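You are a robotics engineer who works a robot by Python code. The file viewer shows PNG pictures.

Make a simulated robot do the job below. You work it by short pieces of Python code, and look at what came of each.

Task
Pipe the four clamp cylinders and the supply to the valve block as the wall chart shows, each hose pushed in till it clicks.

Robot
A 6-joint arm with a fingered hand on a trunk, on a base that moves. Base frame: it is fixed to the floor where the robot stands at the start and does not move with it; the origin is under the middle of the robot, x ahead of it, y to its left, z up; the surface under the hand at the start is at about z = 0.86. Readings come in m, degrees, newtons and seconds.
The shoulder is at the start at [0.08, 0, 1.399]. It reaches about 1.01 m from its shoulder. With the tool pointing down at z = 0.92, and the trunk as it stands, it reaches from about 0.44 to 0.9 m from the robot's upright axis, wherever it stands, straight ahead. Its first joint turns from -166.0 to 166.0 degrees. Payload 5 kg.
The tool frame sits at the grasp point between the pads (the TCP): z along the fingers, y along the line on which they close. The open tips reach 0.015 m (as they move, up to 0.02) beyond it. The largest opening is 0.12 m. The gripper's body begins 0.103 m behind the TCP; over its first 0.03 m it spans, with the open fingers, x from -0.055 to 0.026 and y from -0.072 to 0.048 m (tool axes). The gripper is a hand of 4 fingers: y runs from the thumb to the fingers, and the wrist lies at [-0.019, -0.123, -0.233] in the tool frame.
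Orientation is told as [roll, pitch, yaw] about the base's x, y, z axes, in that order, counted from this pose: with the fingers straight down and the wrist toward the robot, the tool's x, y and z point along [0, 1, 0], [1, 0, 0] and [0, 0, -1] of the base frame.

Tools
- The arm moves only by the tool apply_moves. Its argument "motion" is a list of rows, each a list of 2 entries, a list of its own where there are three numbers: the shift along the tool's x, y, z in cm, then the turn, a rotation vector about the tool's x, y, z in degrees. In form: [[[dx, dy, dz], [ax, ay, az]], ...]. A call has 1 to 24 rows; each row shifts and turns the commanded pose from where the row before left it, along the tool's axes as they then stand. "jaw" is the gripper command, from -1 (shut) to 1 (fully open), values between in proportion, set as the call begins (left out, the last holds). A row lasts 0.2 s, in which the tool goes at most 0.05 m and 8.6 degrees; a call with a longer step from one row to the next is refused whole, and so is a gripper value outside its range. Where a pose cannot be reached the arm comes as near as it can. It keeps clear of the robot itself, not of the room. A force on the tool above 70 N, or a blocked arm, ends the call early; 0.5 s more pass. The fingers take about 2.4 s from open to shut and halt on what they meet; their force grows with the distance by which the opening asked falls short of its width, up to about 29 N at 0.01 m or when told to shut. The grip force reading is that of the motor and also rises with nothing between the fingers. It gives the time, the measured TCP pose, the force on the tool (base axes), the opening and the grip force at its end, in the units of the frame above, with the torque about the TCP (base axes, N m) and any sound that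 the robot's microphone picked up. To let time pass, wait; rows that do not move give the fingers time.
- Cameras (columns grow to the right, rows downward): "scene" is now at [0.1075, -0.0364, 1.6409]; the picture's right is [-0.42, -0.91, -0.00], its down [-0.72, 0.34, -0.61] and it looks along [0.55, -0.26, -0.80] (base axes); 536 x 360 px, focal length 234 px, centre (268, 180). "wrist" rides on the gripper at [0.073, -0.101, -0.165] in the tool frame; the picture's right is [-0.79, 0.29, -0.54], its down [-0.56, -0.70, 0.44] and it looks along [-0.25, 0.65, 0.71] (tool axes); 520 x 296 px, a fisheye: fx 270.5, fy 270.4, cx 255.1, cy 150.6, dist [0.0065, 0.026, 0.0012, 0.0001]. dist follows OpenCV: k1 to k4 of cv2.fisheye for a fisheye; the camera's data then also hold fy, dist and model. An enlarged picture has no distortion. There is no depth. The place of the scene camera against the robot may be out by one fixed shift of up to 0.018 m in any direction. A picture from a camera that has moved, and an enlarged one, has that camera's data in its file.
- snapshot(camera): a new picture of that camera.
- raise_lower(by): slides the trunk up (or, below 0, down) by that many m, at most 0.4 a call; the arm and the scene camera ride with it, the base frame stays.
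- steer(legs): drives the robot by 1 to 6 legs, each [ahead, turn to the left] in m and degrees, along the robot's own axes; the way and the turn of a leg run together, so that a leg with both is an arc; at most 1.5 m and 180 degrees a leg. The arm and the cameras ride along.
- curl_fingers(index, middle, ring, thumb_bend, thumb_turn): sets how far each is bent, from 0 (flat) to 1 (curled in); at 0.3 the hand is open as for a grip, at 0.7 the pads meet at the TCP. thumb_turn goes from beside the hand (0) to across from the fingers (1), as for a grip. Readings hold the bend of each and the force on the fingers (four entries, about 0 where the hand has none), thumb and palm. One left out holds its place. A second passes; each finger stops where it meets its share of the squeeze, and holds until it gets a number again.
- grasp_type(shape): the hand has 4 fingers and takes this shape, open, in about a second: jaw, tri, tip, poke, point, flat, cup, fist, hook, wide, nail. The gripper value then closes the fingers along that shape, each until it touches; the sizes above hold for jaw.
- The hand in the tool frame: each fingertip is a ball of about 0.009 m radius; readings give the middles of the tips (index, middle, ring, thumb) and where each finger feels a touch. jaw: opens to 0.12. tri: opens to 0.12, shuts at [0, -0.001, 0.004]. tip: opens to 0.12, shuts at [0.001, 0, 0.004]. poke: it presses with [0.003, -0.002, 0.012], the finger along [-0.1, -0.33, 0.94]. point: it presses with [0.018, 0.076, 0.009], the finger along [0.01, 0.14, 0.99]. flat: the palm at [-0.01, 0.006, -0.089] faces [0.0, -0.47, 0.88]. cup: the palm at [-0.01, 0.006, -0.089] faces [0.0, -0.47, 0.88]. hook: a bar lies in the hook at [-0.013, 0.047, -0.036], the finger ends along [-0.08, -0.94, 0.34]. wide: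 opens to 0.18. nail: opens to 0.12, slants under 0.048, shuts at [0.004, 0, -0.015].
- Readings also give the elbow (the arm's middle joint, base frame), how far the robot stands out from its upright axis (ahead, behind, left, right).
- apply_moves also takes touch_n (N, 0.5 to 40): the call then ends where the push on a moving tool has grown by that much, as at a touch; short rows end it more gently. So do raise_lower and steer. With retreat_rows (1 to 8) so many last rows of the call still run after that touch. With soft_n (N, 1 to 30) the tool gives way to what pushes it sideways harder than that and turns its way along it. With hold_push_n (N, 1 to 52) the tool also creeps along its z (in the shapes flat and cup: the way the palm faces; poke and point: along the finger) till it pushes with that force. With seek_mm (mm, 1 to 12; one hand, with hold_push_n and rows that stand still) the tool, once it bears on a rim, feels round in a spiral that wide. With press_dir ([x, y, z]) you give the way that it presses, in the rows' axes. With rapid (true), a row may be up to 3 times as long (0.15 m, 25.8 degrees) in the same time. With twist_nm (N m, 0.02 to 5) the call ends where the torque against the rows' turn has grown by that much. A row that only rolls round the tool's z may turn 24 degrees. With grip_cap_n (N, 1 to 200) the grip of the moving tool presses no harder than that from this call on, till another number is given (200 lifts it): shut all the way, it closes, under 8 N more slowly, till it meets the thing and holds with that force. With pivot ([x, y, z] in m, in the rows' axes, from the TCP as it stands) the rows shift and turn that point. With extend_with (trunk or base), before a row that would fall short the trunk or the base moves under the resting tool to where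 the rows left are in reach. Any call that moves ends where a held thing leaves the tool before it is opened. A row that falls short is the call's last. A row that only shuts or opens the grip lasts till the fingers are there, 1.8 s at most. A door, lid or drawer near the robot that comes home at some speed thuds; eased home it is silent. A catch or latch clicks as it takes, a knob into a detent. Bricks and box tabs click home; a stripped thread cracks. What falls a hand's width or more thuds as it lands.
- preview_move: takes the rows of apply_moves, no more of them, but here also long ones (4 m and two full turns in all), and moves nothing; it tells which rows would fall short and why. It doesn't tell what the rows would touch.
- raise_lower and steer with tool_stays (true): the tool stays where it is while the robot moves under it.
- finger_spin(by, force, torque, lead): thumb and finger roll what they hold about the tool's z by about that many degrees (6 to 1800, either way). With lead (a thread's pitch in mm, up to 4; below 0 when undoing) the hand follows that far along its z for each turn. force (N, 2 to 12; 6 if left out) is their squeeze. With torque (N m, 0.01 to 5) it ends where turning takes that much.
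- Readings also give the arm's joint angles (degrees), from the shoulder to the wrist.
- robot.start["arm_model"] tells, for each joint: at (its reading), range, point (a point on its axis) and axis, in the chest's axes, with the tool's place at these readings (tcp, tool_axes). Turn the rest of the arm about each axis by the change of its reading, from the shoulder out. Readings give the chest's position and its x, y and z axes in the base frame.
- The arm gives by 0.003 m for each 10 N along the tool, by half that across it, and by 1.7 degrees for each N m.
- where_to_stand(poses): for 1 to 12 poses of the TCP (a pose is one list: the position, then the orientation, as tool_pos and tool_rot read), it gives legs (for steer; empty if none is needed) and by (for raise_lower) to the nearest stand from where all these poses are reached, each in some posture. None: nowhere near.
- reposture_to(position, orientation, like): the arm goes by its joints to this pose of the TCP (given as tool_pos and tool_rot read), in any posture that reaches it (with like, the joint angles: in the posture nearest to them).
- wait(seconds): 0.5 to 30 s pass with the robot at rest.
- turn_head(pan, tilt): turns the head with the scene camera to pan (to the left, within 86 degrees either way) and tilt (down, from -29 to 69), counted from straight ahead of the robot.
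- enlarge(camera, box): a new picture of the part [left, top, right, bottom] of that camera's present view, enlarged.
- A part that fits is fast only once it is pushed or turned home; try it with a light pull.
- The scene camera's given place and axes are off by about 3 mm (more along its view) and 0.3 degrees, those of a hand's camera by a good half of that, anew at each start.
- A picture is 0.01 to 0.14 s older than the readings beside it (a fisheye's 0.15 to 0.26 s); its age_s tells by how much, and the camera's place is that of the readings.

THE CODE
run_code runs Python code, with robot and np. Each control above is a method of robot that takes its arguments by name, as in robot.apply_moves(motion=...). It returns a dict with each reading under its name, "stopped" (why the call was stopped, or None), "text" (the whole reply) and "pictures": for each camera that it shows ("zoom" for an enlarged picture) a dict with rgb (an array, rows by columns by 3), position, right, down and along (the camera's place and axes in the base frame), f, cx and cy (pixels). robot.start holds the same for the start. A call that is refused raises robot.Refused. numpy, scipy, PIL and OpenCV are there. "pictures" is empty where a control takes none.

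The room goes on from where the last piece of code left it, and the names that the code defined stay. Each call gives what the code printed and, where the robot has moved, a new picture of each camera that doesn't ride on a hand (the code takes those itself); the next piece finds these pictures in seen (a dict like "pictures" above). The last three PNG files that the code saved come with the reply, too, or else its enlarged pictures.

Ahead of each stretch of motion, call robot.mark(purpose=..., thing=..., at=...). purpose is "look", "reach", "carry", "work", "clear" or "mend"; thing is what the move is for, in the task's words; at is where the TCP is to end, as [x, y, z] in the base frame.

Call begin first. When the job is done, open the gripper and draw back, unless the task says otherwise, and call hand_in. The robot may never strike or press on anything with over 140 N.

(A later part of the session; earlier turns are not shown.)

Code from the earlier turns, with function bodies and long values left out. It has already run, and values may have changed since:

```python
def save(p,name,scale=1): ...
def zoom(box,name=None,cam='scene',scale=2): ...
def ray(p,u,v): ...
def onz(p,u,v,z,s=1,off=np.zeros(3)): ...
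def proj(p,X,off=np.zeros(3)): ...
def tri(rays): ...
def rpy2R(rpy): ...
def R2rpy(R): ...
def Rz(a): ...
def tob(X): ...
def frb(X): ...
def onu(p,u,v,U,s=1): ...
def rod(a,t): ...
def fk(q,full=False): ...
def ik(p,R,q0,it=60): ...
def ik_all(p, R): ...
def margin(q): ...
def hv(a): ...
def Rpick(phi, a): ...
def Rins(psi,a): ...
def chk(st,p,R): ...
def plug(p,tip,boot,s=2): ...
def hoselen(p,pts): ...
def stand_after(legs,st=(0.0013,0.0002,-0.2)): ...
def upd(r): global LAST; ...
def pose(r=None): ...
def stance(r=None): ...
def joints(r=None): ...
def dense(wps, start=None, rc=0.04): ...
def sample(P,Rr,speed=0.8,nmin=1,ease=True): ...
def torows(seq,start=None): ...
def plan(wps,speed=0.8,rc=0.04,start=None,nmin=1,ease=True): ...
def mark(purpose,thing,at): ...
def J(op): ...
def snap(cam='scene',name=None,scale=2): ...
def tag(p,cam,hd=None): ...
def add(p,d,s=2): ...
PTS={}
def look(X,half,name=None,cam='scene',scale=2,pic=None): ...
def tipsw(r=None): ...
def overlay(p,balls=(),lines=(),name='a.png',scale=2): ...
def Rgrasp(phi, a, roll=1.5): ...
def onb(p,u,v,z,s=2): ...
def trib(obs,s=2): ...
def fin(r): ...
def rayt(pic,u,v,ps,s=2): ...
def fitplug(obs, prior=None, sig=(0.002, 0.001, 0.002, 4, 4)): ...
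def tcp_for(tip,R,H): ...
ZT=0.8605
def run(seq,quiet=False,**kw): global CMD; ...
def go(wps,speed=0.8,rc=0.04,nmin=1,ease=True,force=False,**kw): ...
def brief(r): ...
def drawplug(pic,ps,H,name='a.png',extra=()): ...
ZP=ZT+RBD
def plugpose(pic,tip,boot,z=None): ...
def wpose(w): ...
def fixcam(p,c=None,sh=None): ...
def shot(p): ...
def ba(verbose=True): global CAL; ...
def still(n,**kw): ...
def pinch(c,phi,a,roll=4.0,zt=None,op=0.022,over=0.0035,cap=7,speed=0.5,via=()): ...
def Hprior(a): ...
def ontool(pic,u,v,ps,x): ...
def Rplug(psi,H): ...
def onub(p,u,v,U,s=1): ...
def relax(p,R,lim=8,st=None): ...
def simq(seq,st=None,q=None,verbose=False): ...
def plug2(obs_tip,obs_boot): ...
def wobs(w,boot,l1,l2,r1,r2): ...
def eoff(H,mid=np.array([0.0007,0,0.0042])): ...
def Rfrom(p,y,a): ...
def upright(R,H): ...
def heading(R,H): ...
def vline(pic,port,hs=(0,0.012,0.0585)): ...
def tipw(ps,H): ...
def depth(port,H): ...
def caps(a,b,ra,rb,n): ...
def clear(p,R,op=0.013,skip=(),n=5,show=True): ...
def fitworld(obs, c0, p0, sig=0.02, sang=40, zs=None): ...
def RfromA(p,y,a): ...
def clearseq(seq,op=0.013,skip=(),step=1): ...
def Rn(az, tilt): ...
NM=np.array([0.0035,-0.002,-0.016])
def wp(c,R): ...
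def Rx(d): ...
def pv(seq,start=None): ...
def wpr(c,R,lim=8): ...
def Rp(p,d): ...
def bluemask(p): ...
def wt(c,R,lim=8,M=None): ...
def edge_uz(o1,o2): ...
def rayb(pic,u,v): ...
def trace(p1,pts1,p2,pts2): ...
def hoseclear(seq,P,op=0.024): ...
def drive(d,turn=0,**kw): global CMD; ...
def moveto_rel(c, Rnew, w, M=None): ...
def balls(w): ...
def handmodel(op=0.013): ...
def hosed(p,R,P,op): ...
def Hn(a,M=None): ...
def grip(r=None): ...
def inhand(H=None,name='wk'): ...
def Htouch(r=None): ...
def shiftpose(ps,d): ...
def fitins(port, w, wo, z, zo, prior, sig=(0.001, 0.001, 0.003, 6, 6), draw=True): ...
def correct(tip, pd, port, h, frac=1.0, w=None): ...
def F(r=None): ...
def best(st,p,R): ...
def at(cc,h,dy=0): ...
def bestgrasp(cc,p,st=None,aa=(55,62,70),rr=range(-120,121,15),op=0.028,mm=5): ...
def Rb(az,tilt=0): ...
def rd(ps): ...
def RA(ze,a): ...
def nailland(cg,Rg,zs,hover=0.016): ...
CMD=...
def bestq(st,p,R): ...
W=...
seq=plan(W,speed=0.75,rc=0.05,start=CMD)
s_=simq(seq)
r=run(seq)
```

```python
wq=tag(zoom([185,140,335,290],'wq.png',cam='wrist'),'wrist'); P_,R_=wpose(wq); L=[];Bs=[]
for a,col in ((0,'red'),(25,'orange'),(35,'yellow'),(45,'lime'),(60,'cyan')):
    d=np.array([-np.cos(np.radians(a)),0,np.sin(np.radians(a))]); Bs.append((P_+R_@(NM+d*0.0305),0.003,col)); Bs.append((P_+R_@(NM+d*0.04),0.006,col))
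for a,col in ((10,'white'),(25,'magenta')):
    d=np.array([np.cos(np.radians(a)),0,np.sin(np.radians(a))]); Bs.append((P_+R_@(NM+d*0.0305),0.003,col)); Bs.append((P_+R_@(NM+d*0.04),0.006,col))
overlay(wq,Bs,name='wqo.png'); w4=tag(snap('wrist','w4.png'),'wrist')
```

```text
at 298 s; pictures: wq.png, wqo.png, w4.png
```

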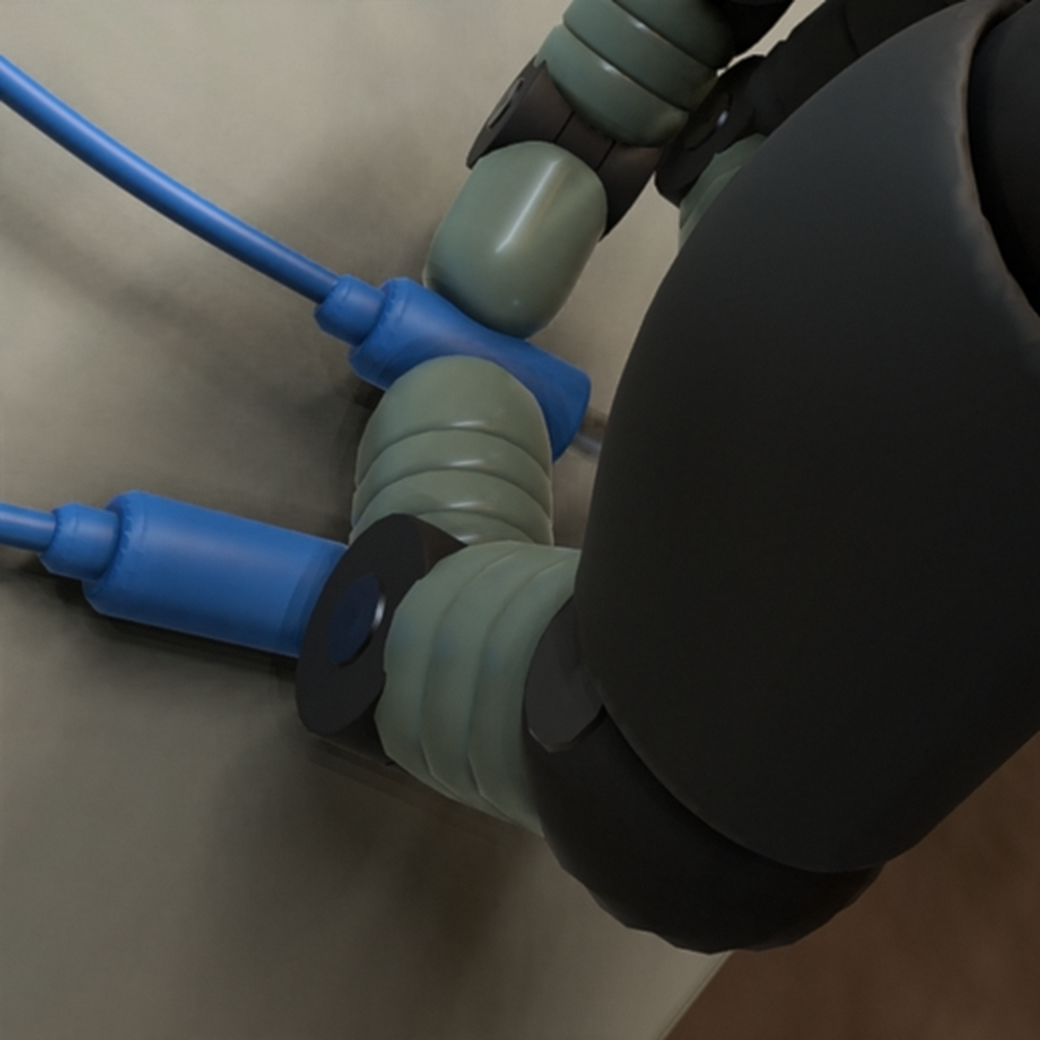

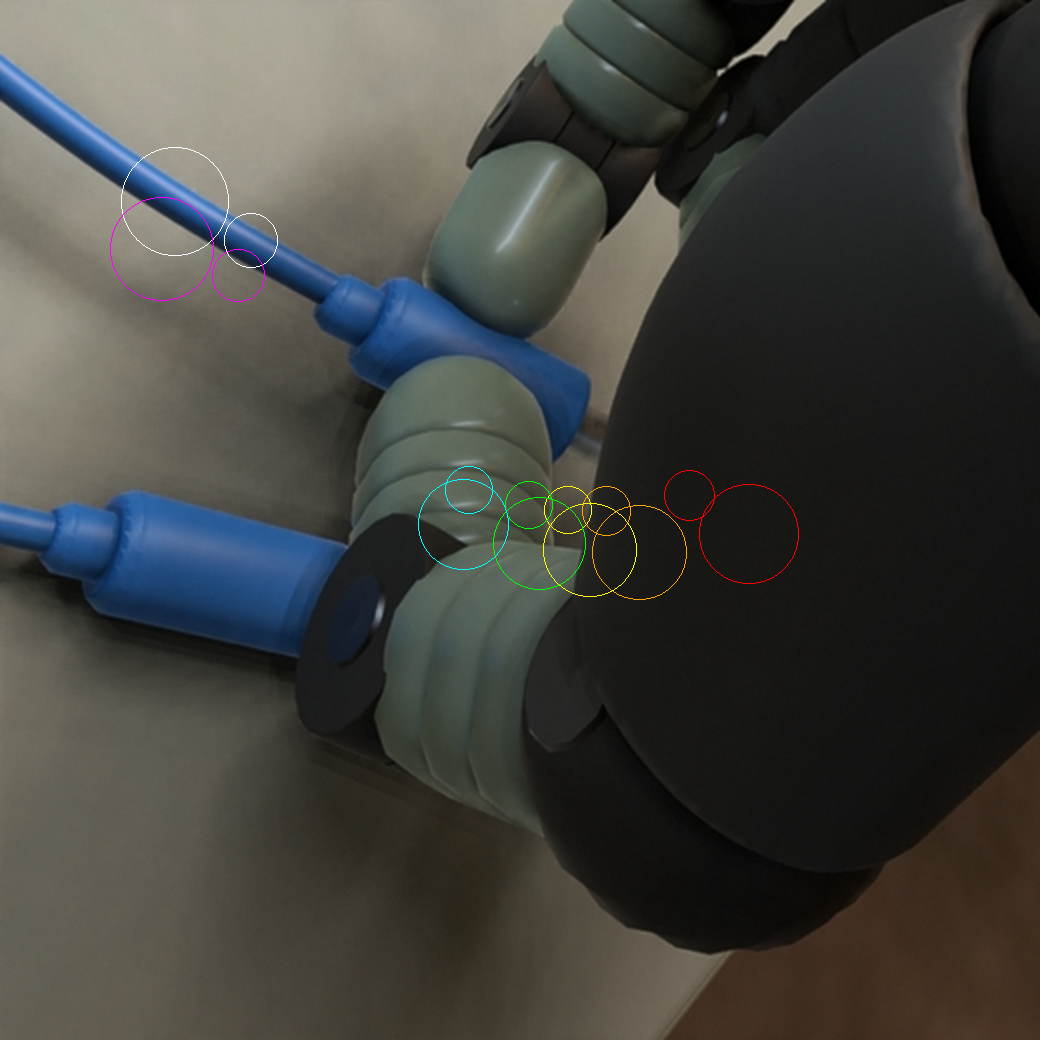

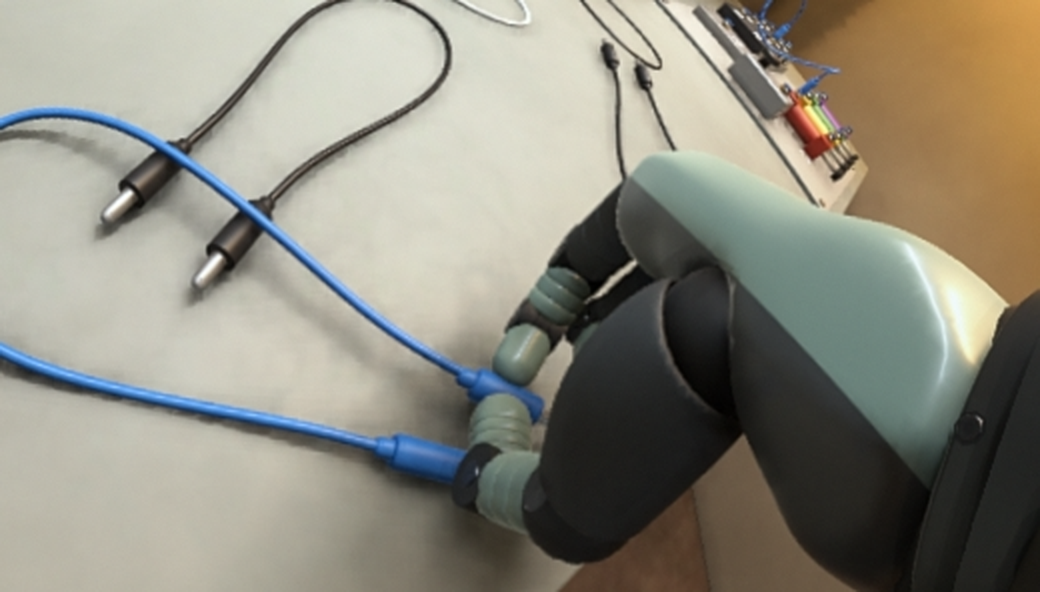

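```python
for hd in (-90,-45,0):
 print('heading',hd)
 for u_ in (0.57,0.68):
  for dv in (-0.5,-0.35,-0.2,0,0.2,0.45):
    row=[]
    for ph in range(120,261,10):
        b=best((0.142,0.2+dv,hd,1.399),*wp([u_,0.2,ZP+0.003],Rn(ph,-15))); row.append('%4s'%(b[0] if b else '-'))
    print('u %.2f dv %5.2f'%(u_,dv),''.join(row))
print('phi             ',''.join('%4d'%p_ for p_ in range(120,261,10)))
for az in (120,130,140,150,160):
    print(az,[best(stance(),*wp([0.57,v_,ZP+0.003],Rb(az))) for v_ in (0.2,0.3,0.4)])
```

```text
heading -90
u 0.57 dv -0.50   23  25  27  29  30  31   -   -   -   -   -   -   -   -   -
u 0.57 dv -0.35   34  37  39  40  36  32  28  25  23  22   -   -   -   -   -
u 0.57 dv -0.20   40  37  33  28  23  19  14  10   6   3   0   -   -   -   -
u 0.57 dv  0.00   28  23  18  13   8   3   -   -   -   -   -   -   -   -   -
u 0.57 dv  0.20   15  10   6   1   -   -   -   -   -   -   -   -   -   -   -
u 0.57 dv  0.45   15  12  11  13   -   -   -   -   -   -   -   -   -   -   -
u 0.68 dv -0.50   30  30   -   -   -   -   -   -   -   -   -   -   -   -   -
u 0.68 dv -0.35   41  43  45  46  44  30   -   -   -   -   -   -   -   -   -
u 0.68 dv -0.20   44  41  37  33  29  26  23  22   -   -   -   -   -   -   -
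u 0.68 dv  0.00   33  28  24  19  15  12   9   7   5   5  10   -   -   -   -
u 0.68 dv  0.20   24  20  16  12  10   8   7  10   -   -   -   -   -   -   1
u 0.68 dv  0.45    -   -   -   -   -   -   -   -   -   -   -   -   -   -   -
heading -45
u 0.57 dv -0.50   51  52  51  49  46  43  40  38  14   -   -   -   -   -   -
u 0.57 dv -0.35   44  44  41  37  33  28  24  20  16  12  10   8   7   9   -
u 0.57 dv -0.20   31  34  31  26  21  16  11   6   2   -   -   -   -   -   -
u 0.57 dv  0.00   25  20  14   9   4   -   -   -   -   -   -   -   -   -   -
u 0.57 dv  0.20   10   5   0   -   -   -   -   -   -   -   -   -   -   -   -
u 0.57 dv  0.45   10   7   5   4   5   -   -   -   -   -   -   -   -   -   -
u 0.68 dv -0.50   59  57  52  44  32   -   -   -   -   -   -   -   -   -   -
u 0.68 dv -0.35   48  46  43  40  36  33  30  28  12   -   -   -   -   -   -
u 0.68 dv -0.20   41  37  33  28  24  19  15  12   9   7   6   6   -   -   -
u 0.68 dv  0.00   29  24  19  14   9   5   2   -   -   -   -   -   -   -   -
u 0.68 dv  0.20   18  14  10   6   2   -   -   -   -   -   -   -   -   -   -
u 0.68 dv  0.45   26   -   -   -   -   -   -   -   -   -   -   -   -   -   -
heading 0
u 0.57 dv -0.50   48  48  46  43  40  36  32  28  25  23  23   -   -   -   -
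u 0.57 dv -0.35   35  37  37  33  28  23  19  14  10   6   2   -   -   -   -
u 0.57 dv -0.20   26  28  27  21  16  10   6   1   -   -   -   -   -   -   -
u 0.57 dv  0.00   19  13   8   3   -   -   -   -   -   -   -   -   -   -   -
u 0.57 dv  0.20    6   1   -   -   -   -   -   -   -   -   -   -   -   -   -
u 0.57 dv  0.45   13  12   -   -   -   -   -   -   -   -   -   -   -   -   -
u 0.68 dv -0.50   53  52  50  47  44  42  35   -   -   -   -   -   -   -   -
u 0.68 dv -0.35   45  42  38  34  30  26  22  19  16  14  15   -   -   -   -
u 0.68 dv -0.20   37  33  28  23  18  14   9   5   2   -   -   -   -   -   -
u 0.68 dv  0.00   24  19  14   9   5   1   -   -   -   -   -   -   -   -   -
u 0.68 dv  0.20   15  11   7   3   -   -   -   -   -   -   -   -   -   -   -
u 0.68 dv  0.45    -   -   -   -   -   -   -   -   -   -   -   -   -   -   -
phi               120 130 140 150 160 170 180 190 200 210 220 230 240 250 260
120 [(2, array([ -60.,   34.,   62.,  -35., -113.,  110.])), None, None]
130 [(5, array([ -61.,   31.,   69.,  -37., -110.,  100.])), None, None]
140 [(9, array([ -61.,   27.,   75.,  -38., -106.,   91.])), (1, array([ -71.,   21.,   85.,  -38., -114.,   96.])), None]
150 [(14, array([ -61.,   24.,   80.,  -38., -101.,   82.])), (5, array([ -71.,   18.,   89.,  -39., -110.,   87.])), None]
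160 [(19, array([-60.,  21.,  85., -37., -96.,  72.])), (10, array([ -70.,   15.,   94.,  -38., -105.,   78.])), (2, array([ -82.,   12.,   98.,  -40., -113.,   87.]))]
at 298 s; pictures: none, as the robot has not moved
```

```python
W=[wp([0.565,0.165,ZP+0.04],Rb(212,-3)),wpr([0.58,0.18,1.05],Rb(230,-25)),wpr([0.62,0.22,1.29],Rb(265,-48)),wpr([0.76,0.30,1.29],Rb(318,-48)),wpr([0.762,0.30,1.05],Rb(325,-25)),wp([0.765,0.30,0.91],Rb(326,-4)),wp([0.765,0.30,ZP+0.010],Rb(326,0))]
seq=plan(W,speed=0.8,rc=0.05,start=CMD); s_=simq(seq); print(s_); assert s_['margin']>0 and s_['err']<0.002
mark('mend','blue hose, turn it for the new grip',W[-1][0])
r=run(seq); grip(r)
z3=look(np.array([0.68,0.33,ZT]),70,'z3.png'); w3=tag(snap('wrist','w3.png'),'wrist')
```

```text
{'n': 31, 'margin': 8.2, 'err': 0.0235, 'step': 29.2, 'elbowz': 1.091, 'wristz': 1.45, 'wall': 0.4, 'q': array([ -55.8,   61.7,   10.3,   37.6,  -76.2, -101.4])}
Traceback (most recent call last):
  File "code184", line 2, in <module>
    seq=plan(W,speed=0.8,rc=0.05,start=CMD); s_=simq(seq); print(s_); assert s_['margin']>0 and s_['err']<0.002
                                                                             ^^^^^^^^^^^^^^^^^^^^^^^^^^^^^^^^^^
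AssertionError
at 298 s; pictures: none, as the robot has not moved
```

```python
cL=np.array([0.742,0.335,0])
W=[wp([0.565,0.165,ZP+0.04],Rb(212,-3)),wpr([0.58,0.18,1.05],Rb(230,-25)),wpr([0.62,0.23,1.29],Rb(265,-48)),wpr(cL+[0,0,1.29],Rb(318,-48)),wpr(cL+[0,0,1.05],Rb(324,-25)),wp(cL+[0,0,0.91],Rb(325,-6)),wp(cL+[0,0,ZP+0.010],Rb(325,-3))]
seq=plan(W,speed=0.8,rc=0.05,start=CMD); s_=simq(seq); print(s_); assert s_['margin']>0 and s_['err']<0.002
mark('mend','blue hose, turn it for the new grip',W[-1][0])
r=run(seq); grip(r)
z3=look(np.array([0.68,0.33,ZT]),70,'z3.png'); w3=tag(snap('wrist','w3.png'),'wrist')
```

```text
{'n': 31, 'margin': 7.7, 'err': 0.0, 'step': 11.0, 'elbowz': 1.091, 'wristz': 1.45, 'wall': 0.428, 'q': array([-57.2,  43. ,  48. ,  37. , -87.4, -90. ])}
t 305.3 p [0.7467 0.3355 0.8626] F [-1.2  0.1  0.6] grip 9.2 q [-57.4  42.8  48.7  36.7 -87.8 -89.8] stop: None []
  err mm [0.  1.4 1.9] deg 0.35
  t 305.3 open 4.7 ff 7.9 0.0 6.7 palm 0.0 grip 9.2 | [  5.    9.7 -14.3] d [-1.2 -5.8  2.1] | [  2.7 -13.7 -16.7] d [0.1 7.  2.4]  []
at 305 s; pictures: scene, z3.png, w3.png
```

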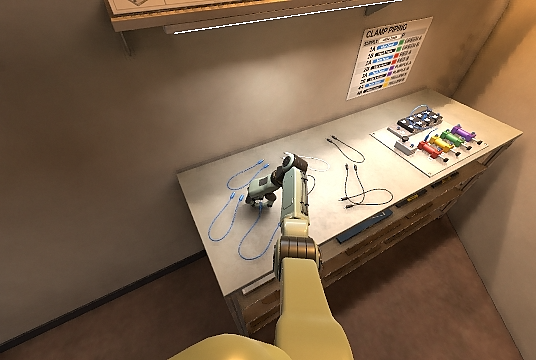

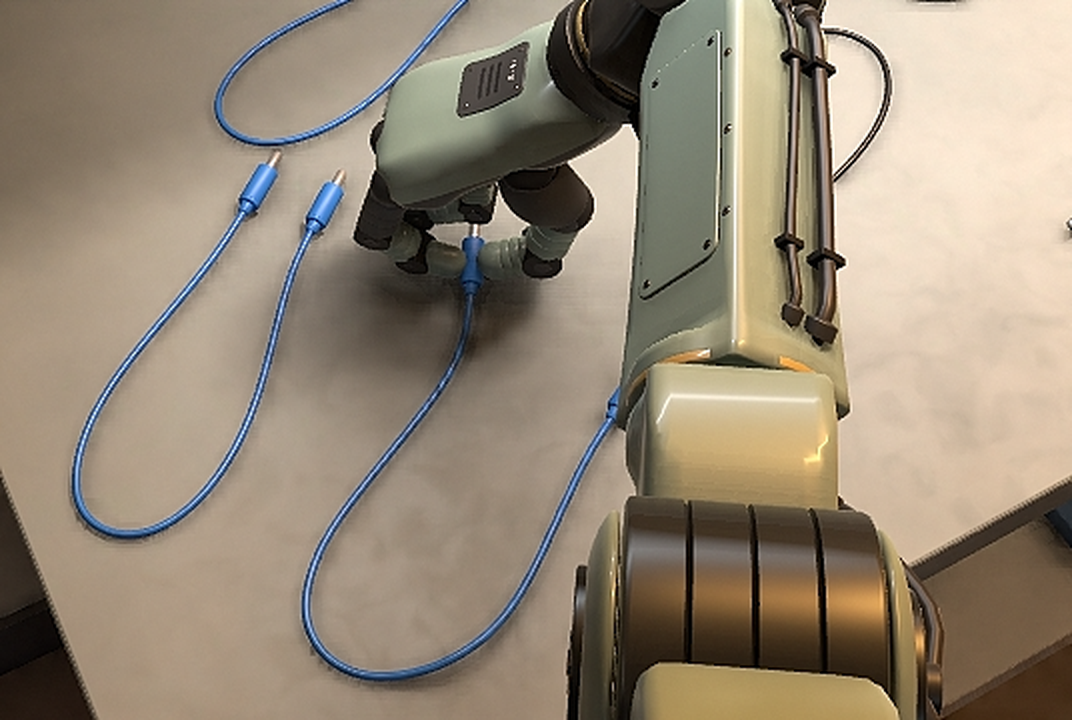

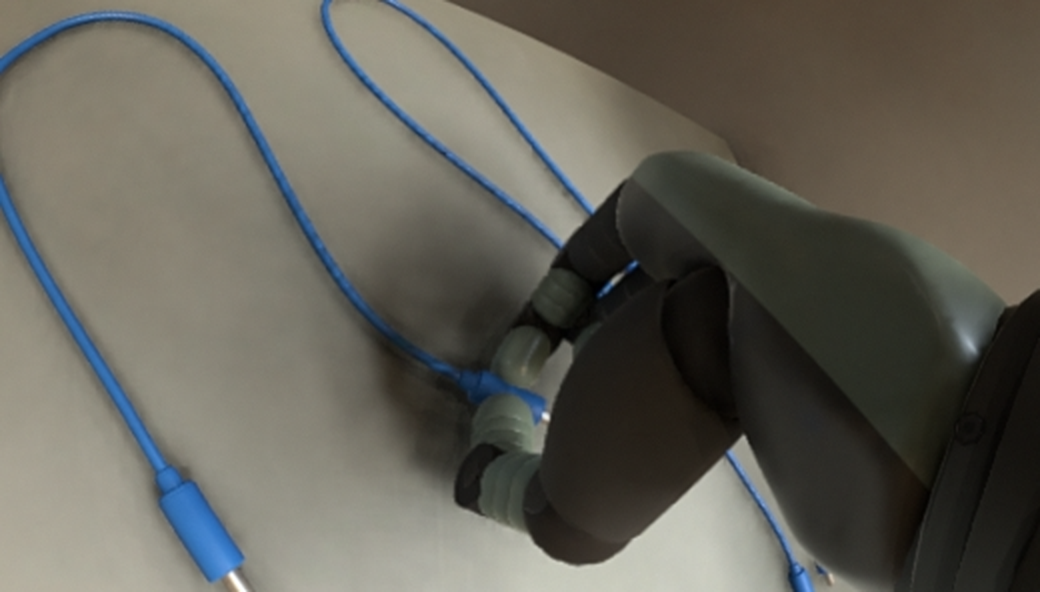

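```python
mark('clear','blue hose plug',cL+[0,0,0.95])
r=run([(CMD[0]+[0,0,-0.004],CMD[1])],quiet=True)
r=still(2,jaw=J(0.026)); grip(r)
W=[wp(cL+[0,0,ZP+0.05],Rb(322,-3)),wpr(cL+[-0.02,0,ZP+0.09],Rb(250,0))]
seq=plan(W,speed=0.9,rc=0.02,start=CMD); print(simq(seq)); r=run(seq)
z3=look(np.array([0.68,0.33,ZT]),60,'z3.png'); w3=tag(snap('wrist','w3.png'),'wrist')
```

```text
t 307.4 open 25.7 ff 0.0 0.1 0.1 palm 0.0 grip 0.0 | [  4.7  22.  -14. ] | [  2.8 -22.8 -15.8]  []
{'n': 12, 'margin': 23.4, 'err': 0.0, 'step': 8.8, 'elbowz': 1.093, 'wristz': 1.174, 'wall': 0.43, 'q': array([-63.9,  23.5,  95.9,   4.1, -82.6,  -5.9])}
t 310.2 p [0.7218 0.3322 0.9434] F [-0.3 -0.2 -0.5] grip 0.0 q [-64.2  23.5  96.3   3.9 -82.7  -5.8] stop: None []
  err mm [-0.9  1.2  2.9] deg 0.28
at 310 s; pictures: scene, z3.png, w3.png
```

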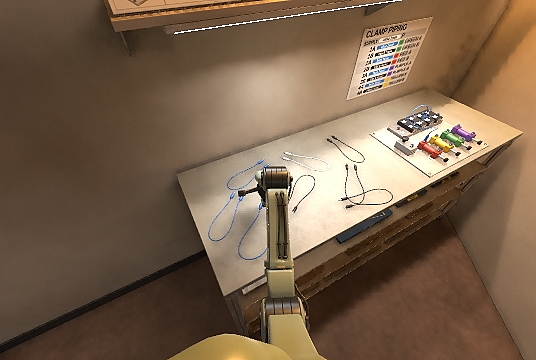

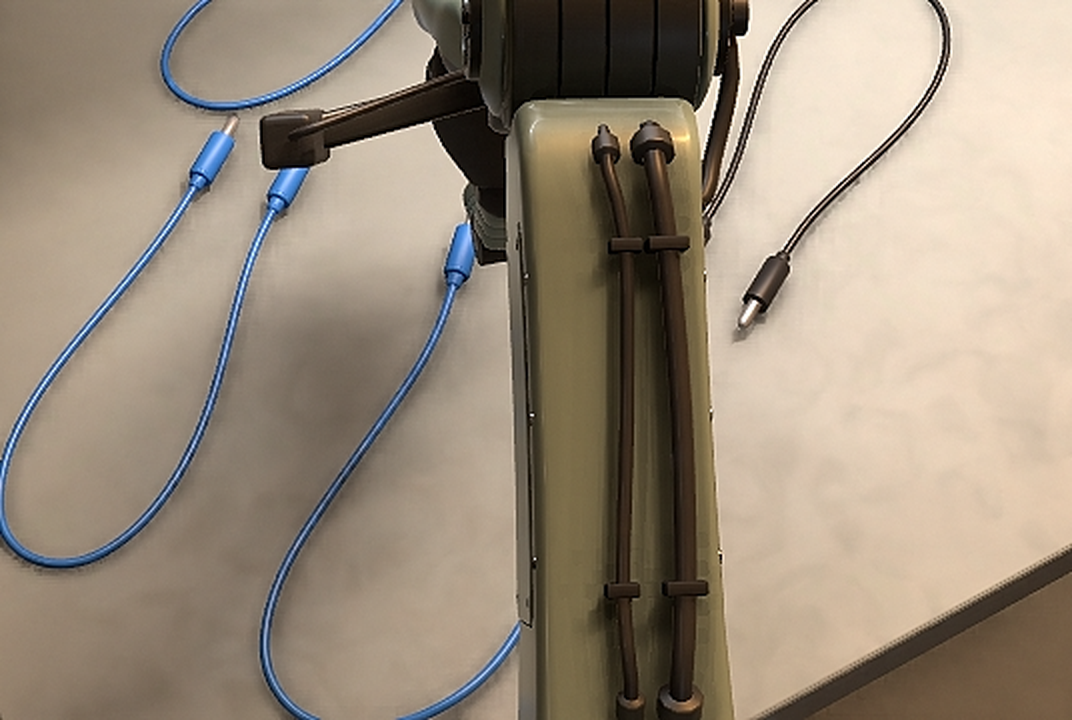

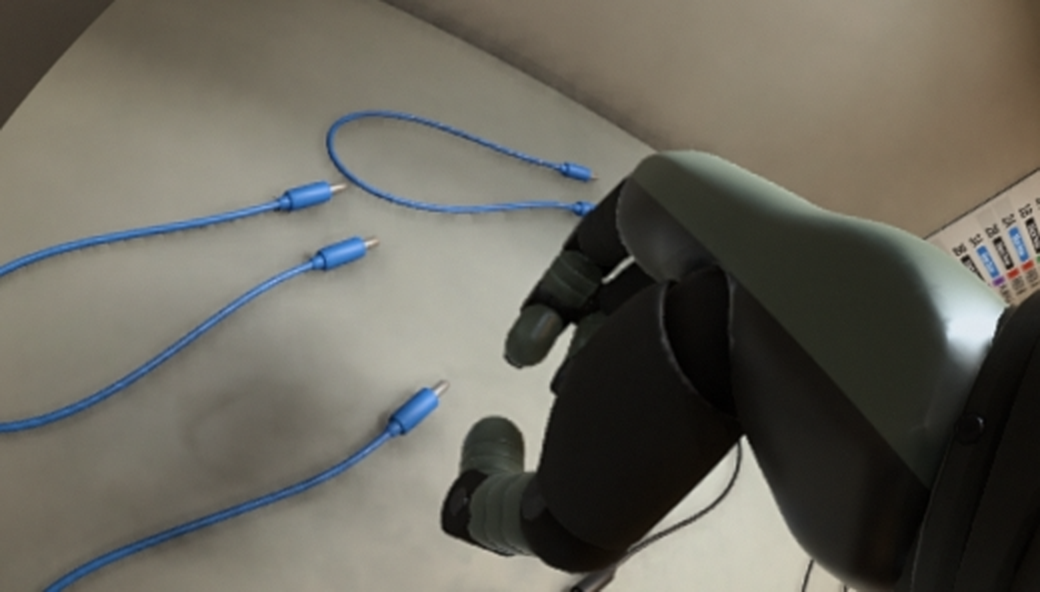

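```python
w3z=tag(zoom([170,165,250,245],'w3z.png',cam='wrist'),'wrist')
c,phi=plugpose(z3,(467,213),(452,288))
for a in (15,20): print(best(stance(),*wp(c+[0,0,0.003],Rn(phi,-a))))
```

```text
plug [0.7423 0.3367 0.8665] phi -36.8 len 0.0437
(18, array([-81.,  37.,  55., -39., -97., 119.]))
(20, array([-82.,  34.,  59., -41., -95., 121.]))
at 310 s; pictures: w3z.png
```

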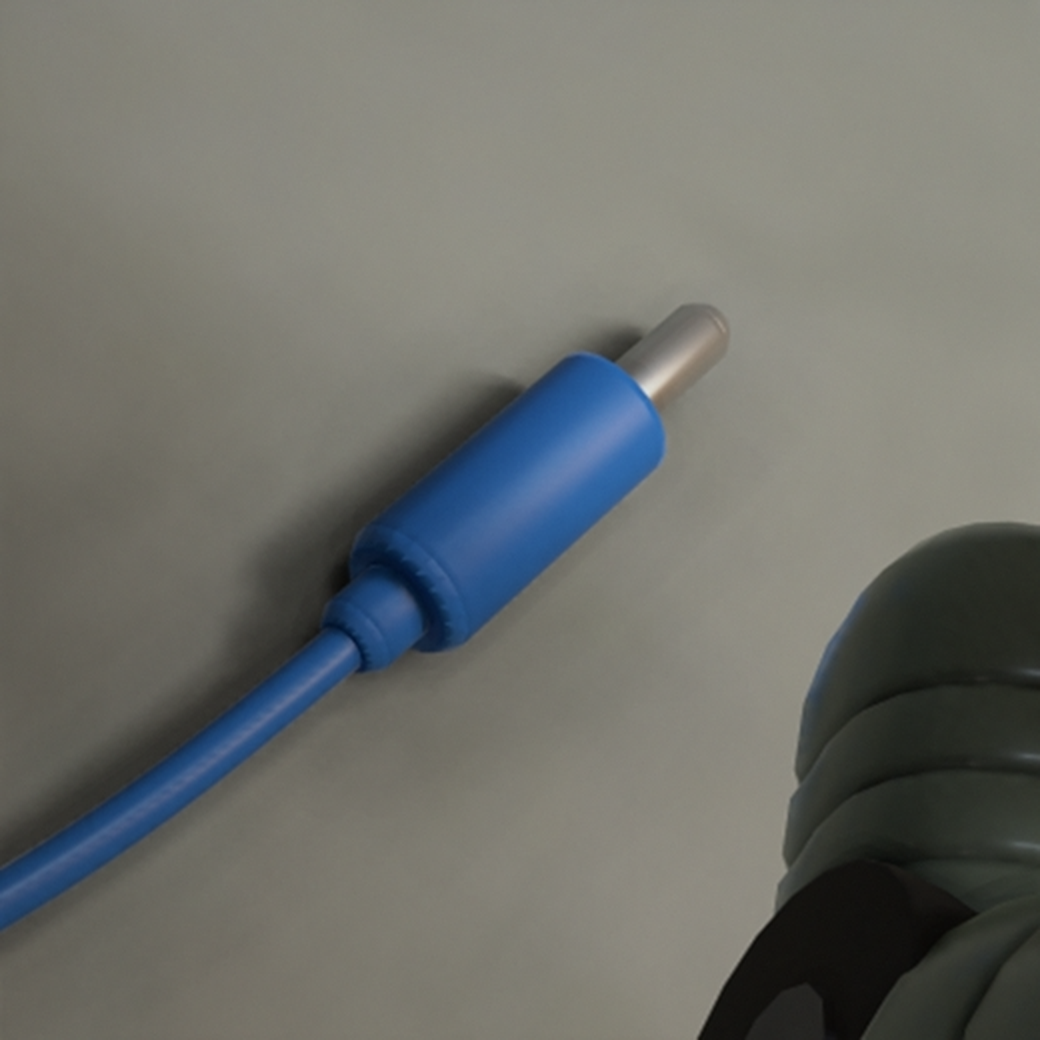

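```python
c,p=fitworld([(w3z,'pt',345,647,0.0),(w3z,'pt',716,319,0.0462),(w3z,'sil',400,502,0.006),(w3z,'sil',555,366,0.006),(w3z,'sil',480,630,0.006),(w3z,'sil',655,470,0.006),(z3,'pt',452,288,0.0)],c,hv(phi),sig=0.005,sang=6,zs=[(0.006,ZP,0.0004),(0.032,ZP,0.0004)])
phi=np.degrees(np.arctan2(p[1],p[0])); aP=18; Rg=Rn(phi,-aP); cg=c-p*0.002
clear(*wp([cg[0],cg[1],ZT+0.0095],Rg),0.024)
W=[wp(cg+[-0.005,0,0.075],Rn(15,-8)),wp(cg+[0,0,0.05],Rg),wp(cg+[0,0,0.024],Rg)]
seq=plan(W,speed=0.9,rc=0.02,start=CMD); print(simq(seq)); seq.append(seq[-1])
mark('reach','blue hose plug',wp(cg,Rg)[0])
r=run(seq,jaw=J(0.023)); grip(r)
w1=tag(zoom([185,140,325,280],'w1.png',cam='wrist'),'wrist'); overlay(w1,[(c,0.006,'red')]+balls(w1),name='w1o.png')
```

```text
C [0.7435 0.3346 0.8665] p [ 0.7561 -0.6542  0.0177] az -40.9 el 1.0 sd mm [0.7 0.6 0.3] deg [0.3 0.6] maxres 1.1
  clear: ['ttip-table -1', 'itip-table 0', 'thumb-table 7', 'index-table 7', 'curled-table 11']
{'n': 17, 'margin': 12.8, 'err': 0.0, 'step': 8.6, 'elbowz': 1.073, 'wristz': 1.172, 'wall': 0.356, 'q': array([-81.4,  37.2,  57.9, -40.7, -99.9, 122.1])}
t 314.0 p [0.743  0.336  0.8771] F [ 0.1 -0.5  0.3] grip 0.1 q [ -81.7   37.1   58.3  -41.1 -100.1  122.1] stop: None []
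  err mm [1.1 2.7 2.9] deg 0.43
  t 314.0 open 24.0 ff 0.0 0.0 0.0 palm 0.0 grip 0.1 | [  3.8  21.4 -15.4] | [  3.2 -21.9 -17.7]  []
at 314 s; pictures: scene, w1.png, w1o.png
```

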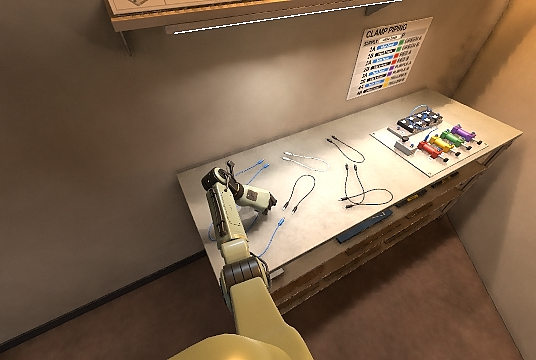

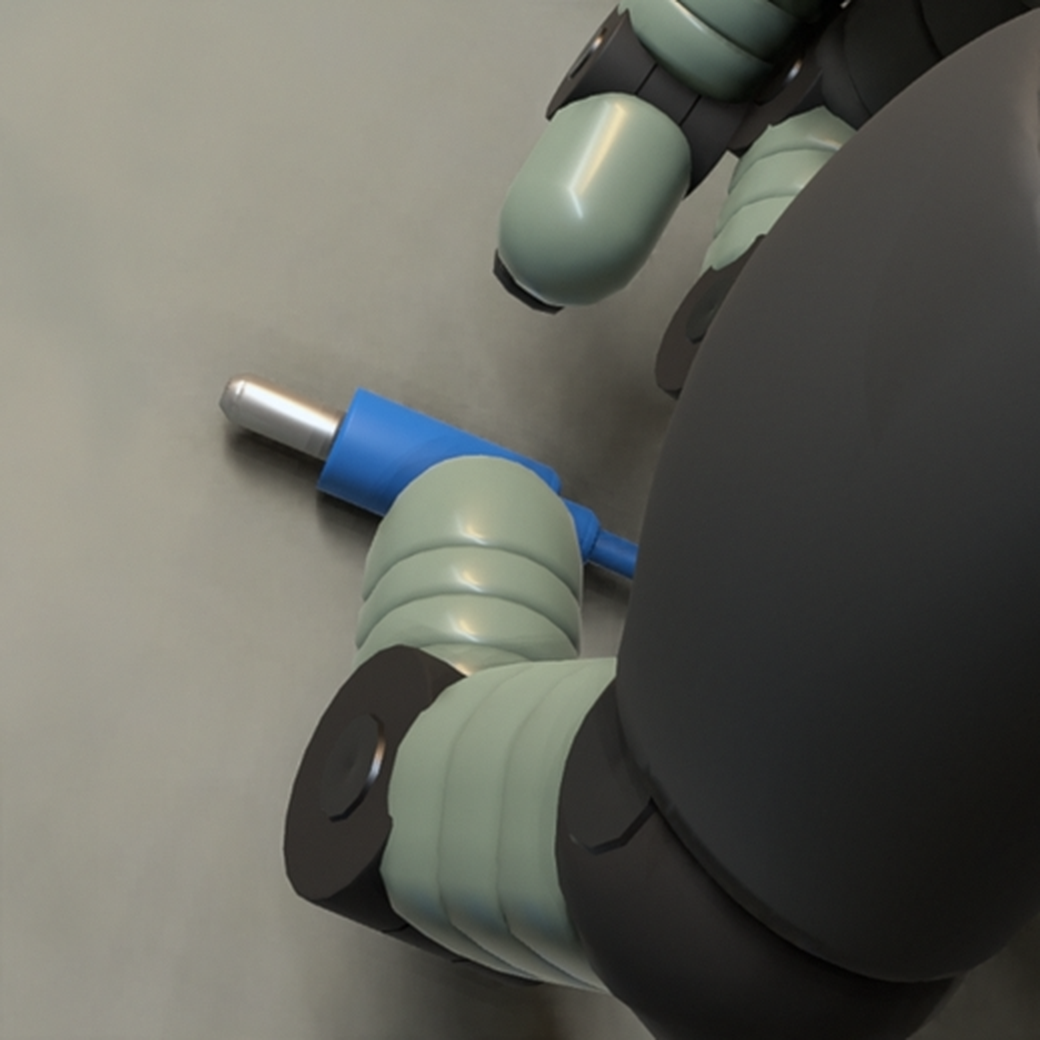

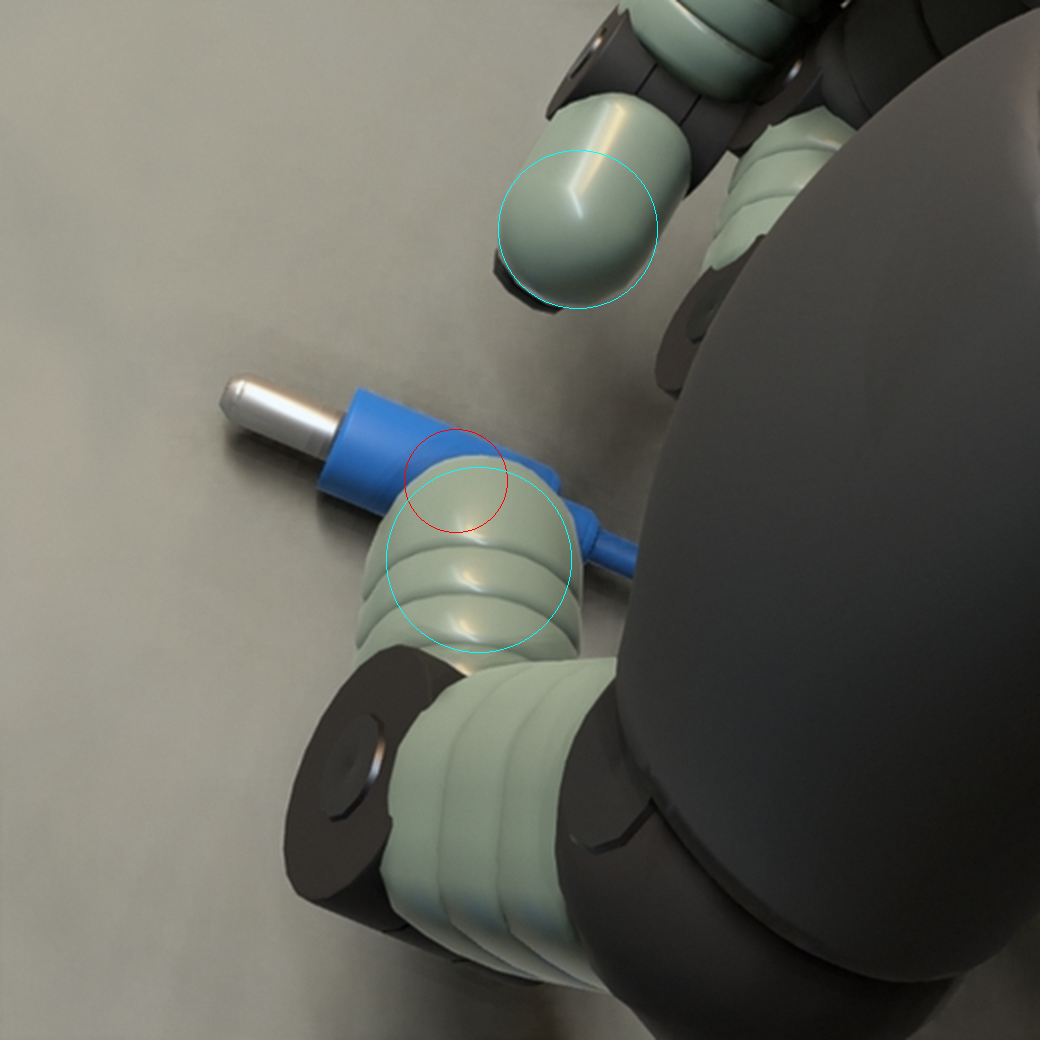

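```python
c,p=fitworld([(w1,'pt',597,549,0.0),(w1,'pt',222,395,0.0465),(w1,'pt',339,438,0.032),(w1,'sil',362,389,0.006),(w1,'sil',545,466,0.006),(w1,'sil',319,488,0.006),(w1,'sil',382,514,0.006)],c,p,sig=0.004,sang=4,zs=[(0.006,ZP,0.0006),(0.032,ZP,0.0006)])
cg=c-p*0.002; tg=moveto_rel(np.array([cg[0],cg[1],ZT+0.016]),Rn(np.degrees(np.arctan2(p[1],p[0])),-aP),w1,NM)
r=run(plan([tg],speed=0.4,start=CMD),quiet=True)
r=run([(CMD[0]+[0,0,-0.002*k],CMD[1]) for k in range(1,7)],touch_n=3,quiet=True); fin(r)
if r['stopped']:
    r=still(3,jaw=-1,grip_cap_n=6,hold_push_n=3); CMD=pose(); fin(r)
    r=run([(CMD[0]+[0,0,0.005],CMD[1]),(CMD[0]+[0,0,0.012],CMD[1]),(CMD[0]+[0,0,0.022],CMD[1])],grip_cap_n=9,quiet=True); grip(r)
def inh(name='wk'): return tag(zoom([190,150,300,260],name+'.png',cam='wrist'),'wrist')
w2=inh('w2')
```

```text
C [0.7446 0.3354 0.8668] p [ 0.7599 -0.65   -0.0108] az -40.5 el -0.6 sd mm [0.8 0.8 0.4] deg [0.4 1.8] maxres 1.9
  tips [0.0038, 0.0214, -0.0154] [0.003, -0.0207, -0.0167] ff [0.0, 0.1, 0.1, 0.1, 2.0, 0.0] touch [None, None, None, [-0.002, -0.0137, -0.0072]] open 0.0236 grip 0.1 F [0.7 0.3 2.3] z 0.869 0.8702 t 316.1 stopped in row 6: the force on the tool changed by as much as was asked; the commanded pose now lies on the row's line, as far along as the tool got []
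  tips [0.0058, 0.0096, -0.015] [0.0029, -0.0158, -0.0169] ff [5.6, 0.0, 0.0, 0.0, 5.7, 0.0] touch [[0.0038, 0.0039, -0.0118], None, None, [0.0022, -0.0078, -0.0138]] open 0.0066 grip 6.1 F [-0.3  0.2  2.2] z 0.8697 0.8708 t 318.1 None []
  t 319.1 open 4.1 ff 4.0 0.1 3.9 palm 0.0 grip 3.6 | [  5.1   9.7 -13.8] d [-0.9 -6.2  1.6] | [  2.3 -15.2 -16.4] d [0.1 6.7 3.7]  []
at 319 s; pictures: scene, w2.png
```

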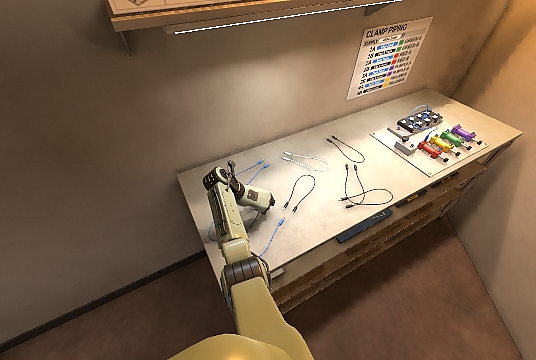

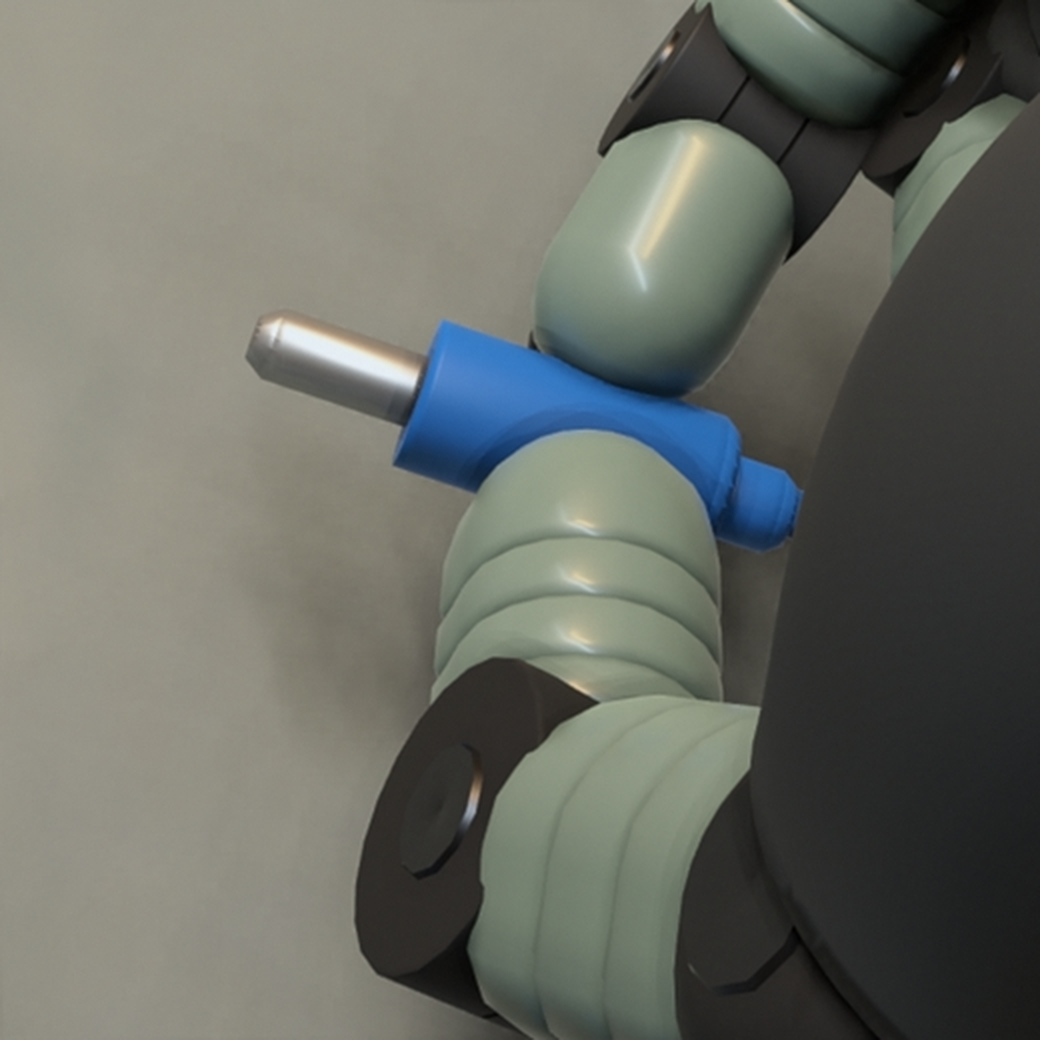

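```python
def HA(a): 
    p=np.array([np.cos(np.radians(a)),0,np.sin(np.radians(a))]); return (NM+np.array([0,-0.0005,0.004])+p*0.002,p)
ps=wpose(w2)
H0=fitplug([(w2,ps,'pt',250,342,0.0465),(w2,ps,'pt',419,394,0.032),(w2,ps,'pt',797,512,0.0),(w2,ps,'sil',445,321,0.006),(w2,ps,'sil',395,464,0.006),(w2,ps,'sil',470,491,0.006),(w2,ps,'sil',520,346,0.006)],prior=HA(18),sig=(0.002,0.001,0.002,6,5))
c0=CMD[0]+CMD[1]@NM
W=[wpr(c0+[-0.01,0,0.08],Rn(-25,-12)),wpr([0.68,0.31,1.12],Rn(40,5)),wpr([0.62,0.24,1.30],Rn(90,45)),wp([0.60,0.18,1.32],RA(-60,15))]
seq=plan(W,speed=0.85,rc=0.05,start=CMD); s_=simq(seq); print(s_); assert s_['margin']>0 and s_['err']<0.002
mark('carry','blue hose to PURPLE A',PTS['pA']+[0,0,0.02])
r=run(seq,jaw=-1,grip_cap_n=9); grip(r)
w3=inh('w3'); z3=look(CMD[0]+[0,0,-0.15],90,'z3.png')
```

```text
C [ 0.0043 -0.0029 -0.012 ] a 157.3 yaw -3.7 res [ 0.1 -0.4 -0.6 -0.8 -0.7  0.3 -0.2  0.2  0.2  0.3 -0.1 -0.  -0.3  0.2  0.6 -0.3  0.6  0.2]
{'n': 28, 'margin': 8.1, 'err': 0.0, 'step': 11.0, 'elbowz': 1.095, 'wristz': 1.437, 'wall': 0.362, 'q': array([-41.5,  33.5, 131.4,  26.5, -88.3, -87.7])}
t 325.8 p [0.6089 0.1667 1.3197] F [ 0.5 -0.3  0. ] grip 3.8 q [-41.9  33.6 131.4  25.7 -88.5 -87.4] stop: None []
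  err mm [-1.  -0.1  0.5] deg 0.44
  t 325.8 open 3.9 ff 4.6 0.0 3.9 palm 0.1 grip 3.8 | [  5.9   9.5 -13.6] d [-4.2 -6.6  5.6] | [  4.  -15.8 -15.9] d [-0.9  7.6  5.5]  []
at 326 s; pictures: scene, w3.png, z3.png
```

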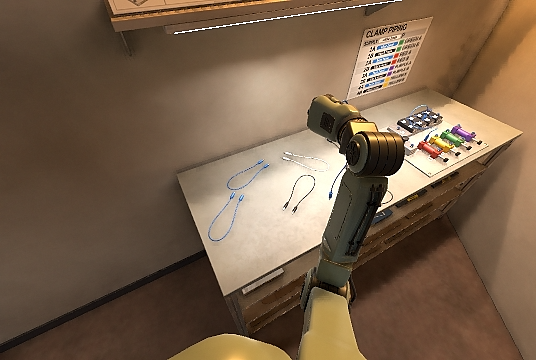

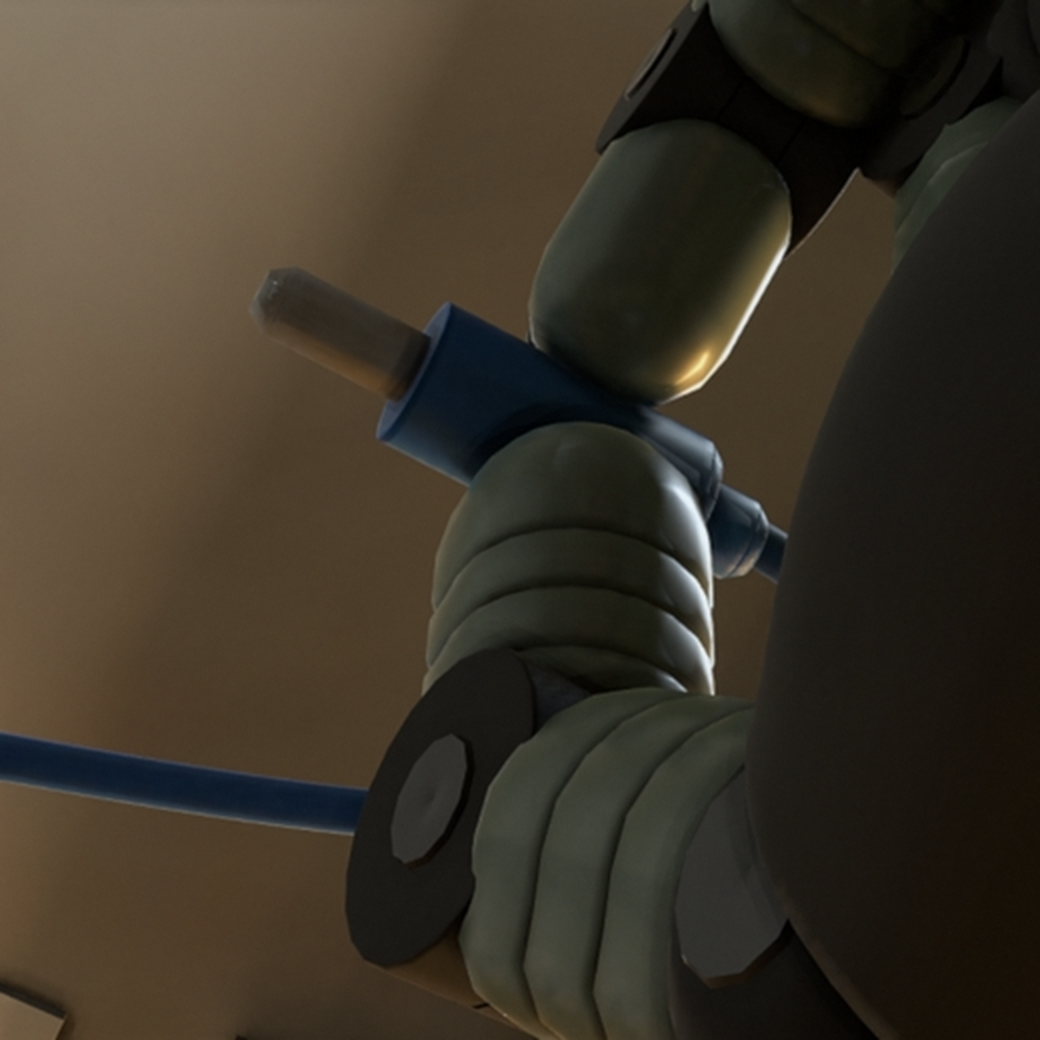

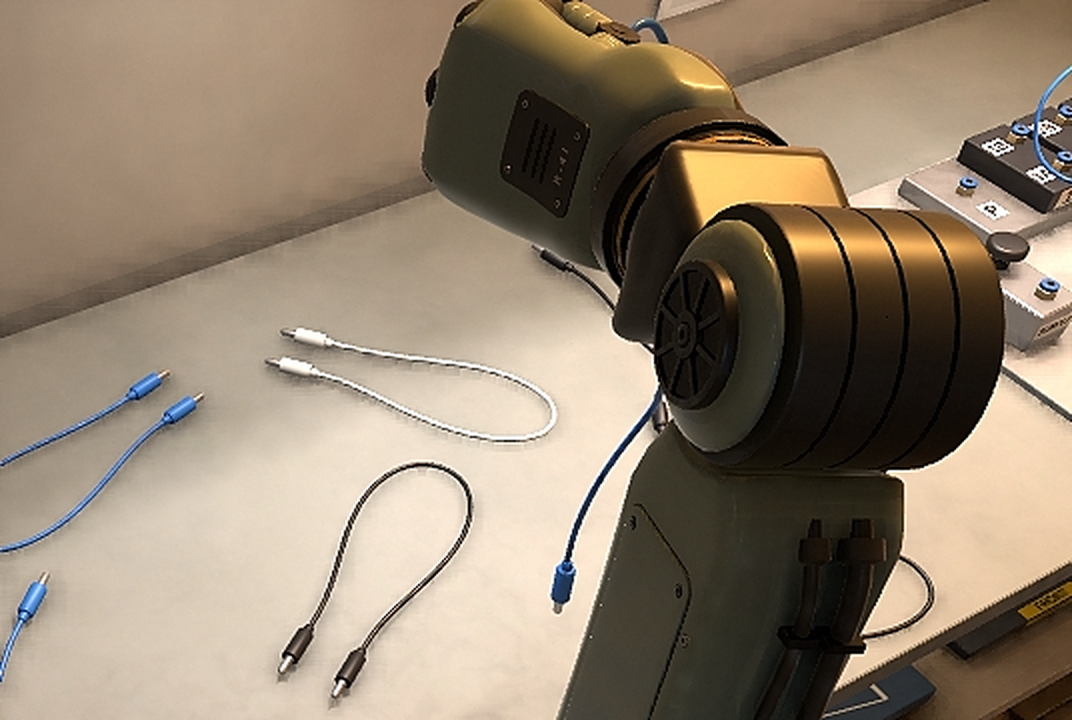

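```python
ps=wpose(w3)
H1=fitplug([(w3,ps,'pt',259,292,0.0465),(w3,ps,'pt',415,370,0.032),(w3,ps,'pt',762,550,0.0),(w3,ps,'sil',455,304,0.006),(w3,ps,'sil',380,440,0.006),(w3,ps,'sil',462,481,0.006),(w3,ps,'sil',525,342,0.006),(w3,ps,'sil',700,433,0.006)],prior=HA(5),sig=(0.002,0.001,0.002,12,4))
drawplug(w3,ps,H1,'w3o.png'); w4=tag(snap('wrist','w4.png'),'wrist')
```

```text
C [ 0.0049 -0.0033 -0.0108] a 168.7 yaw 0.6 res [-0.5 -0.8 -0.2 -0.5  0.2  0.3 -0.5  0.4 -0.1  0.7 -0.5  0.3 -0.1  0.2  0.7  0.5  0.3  0.3  0.1]
at 328 s; pictures: w3o.png, w4.png
```

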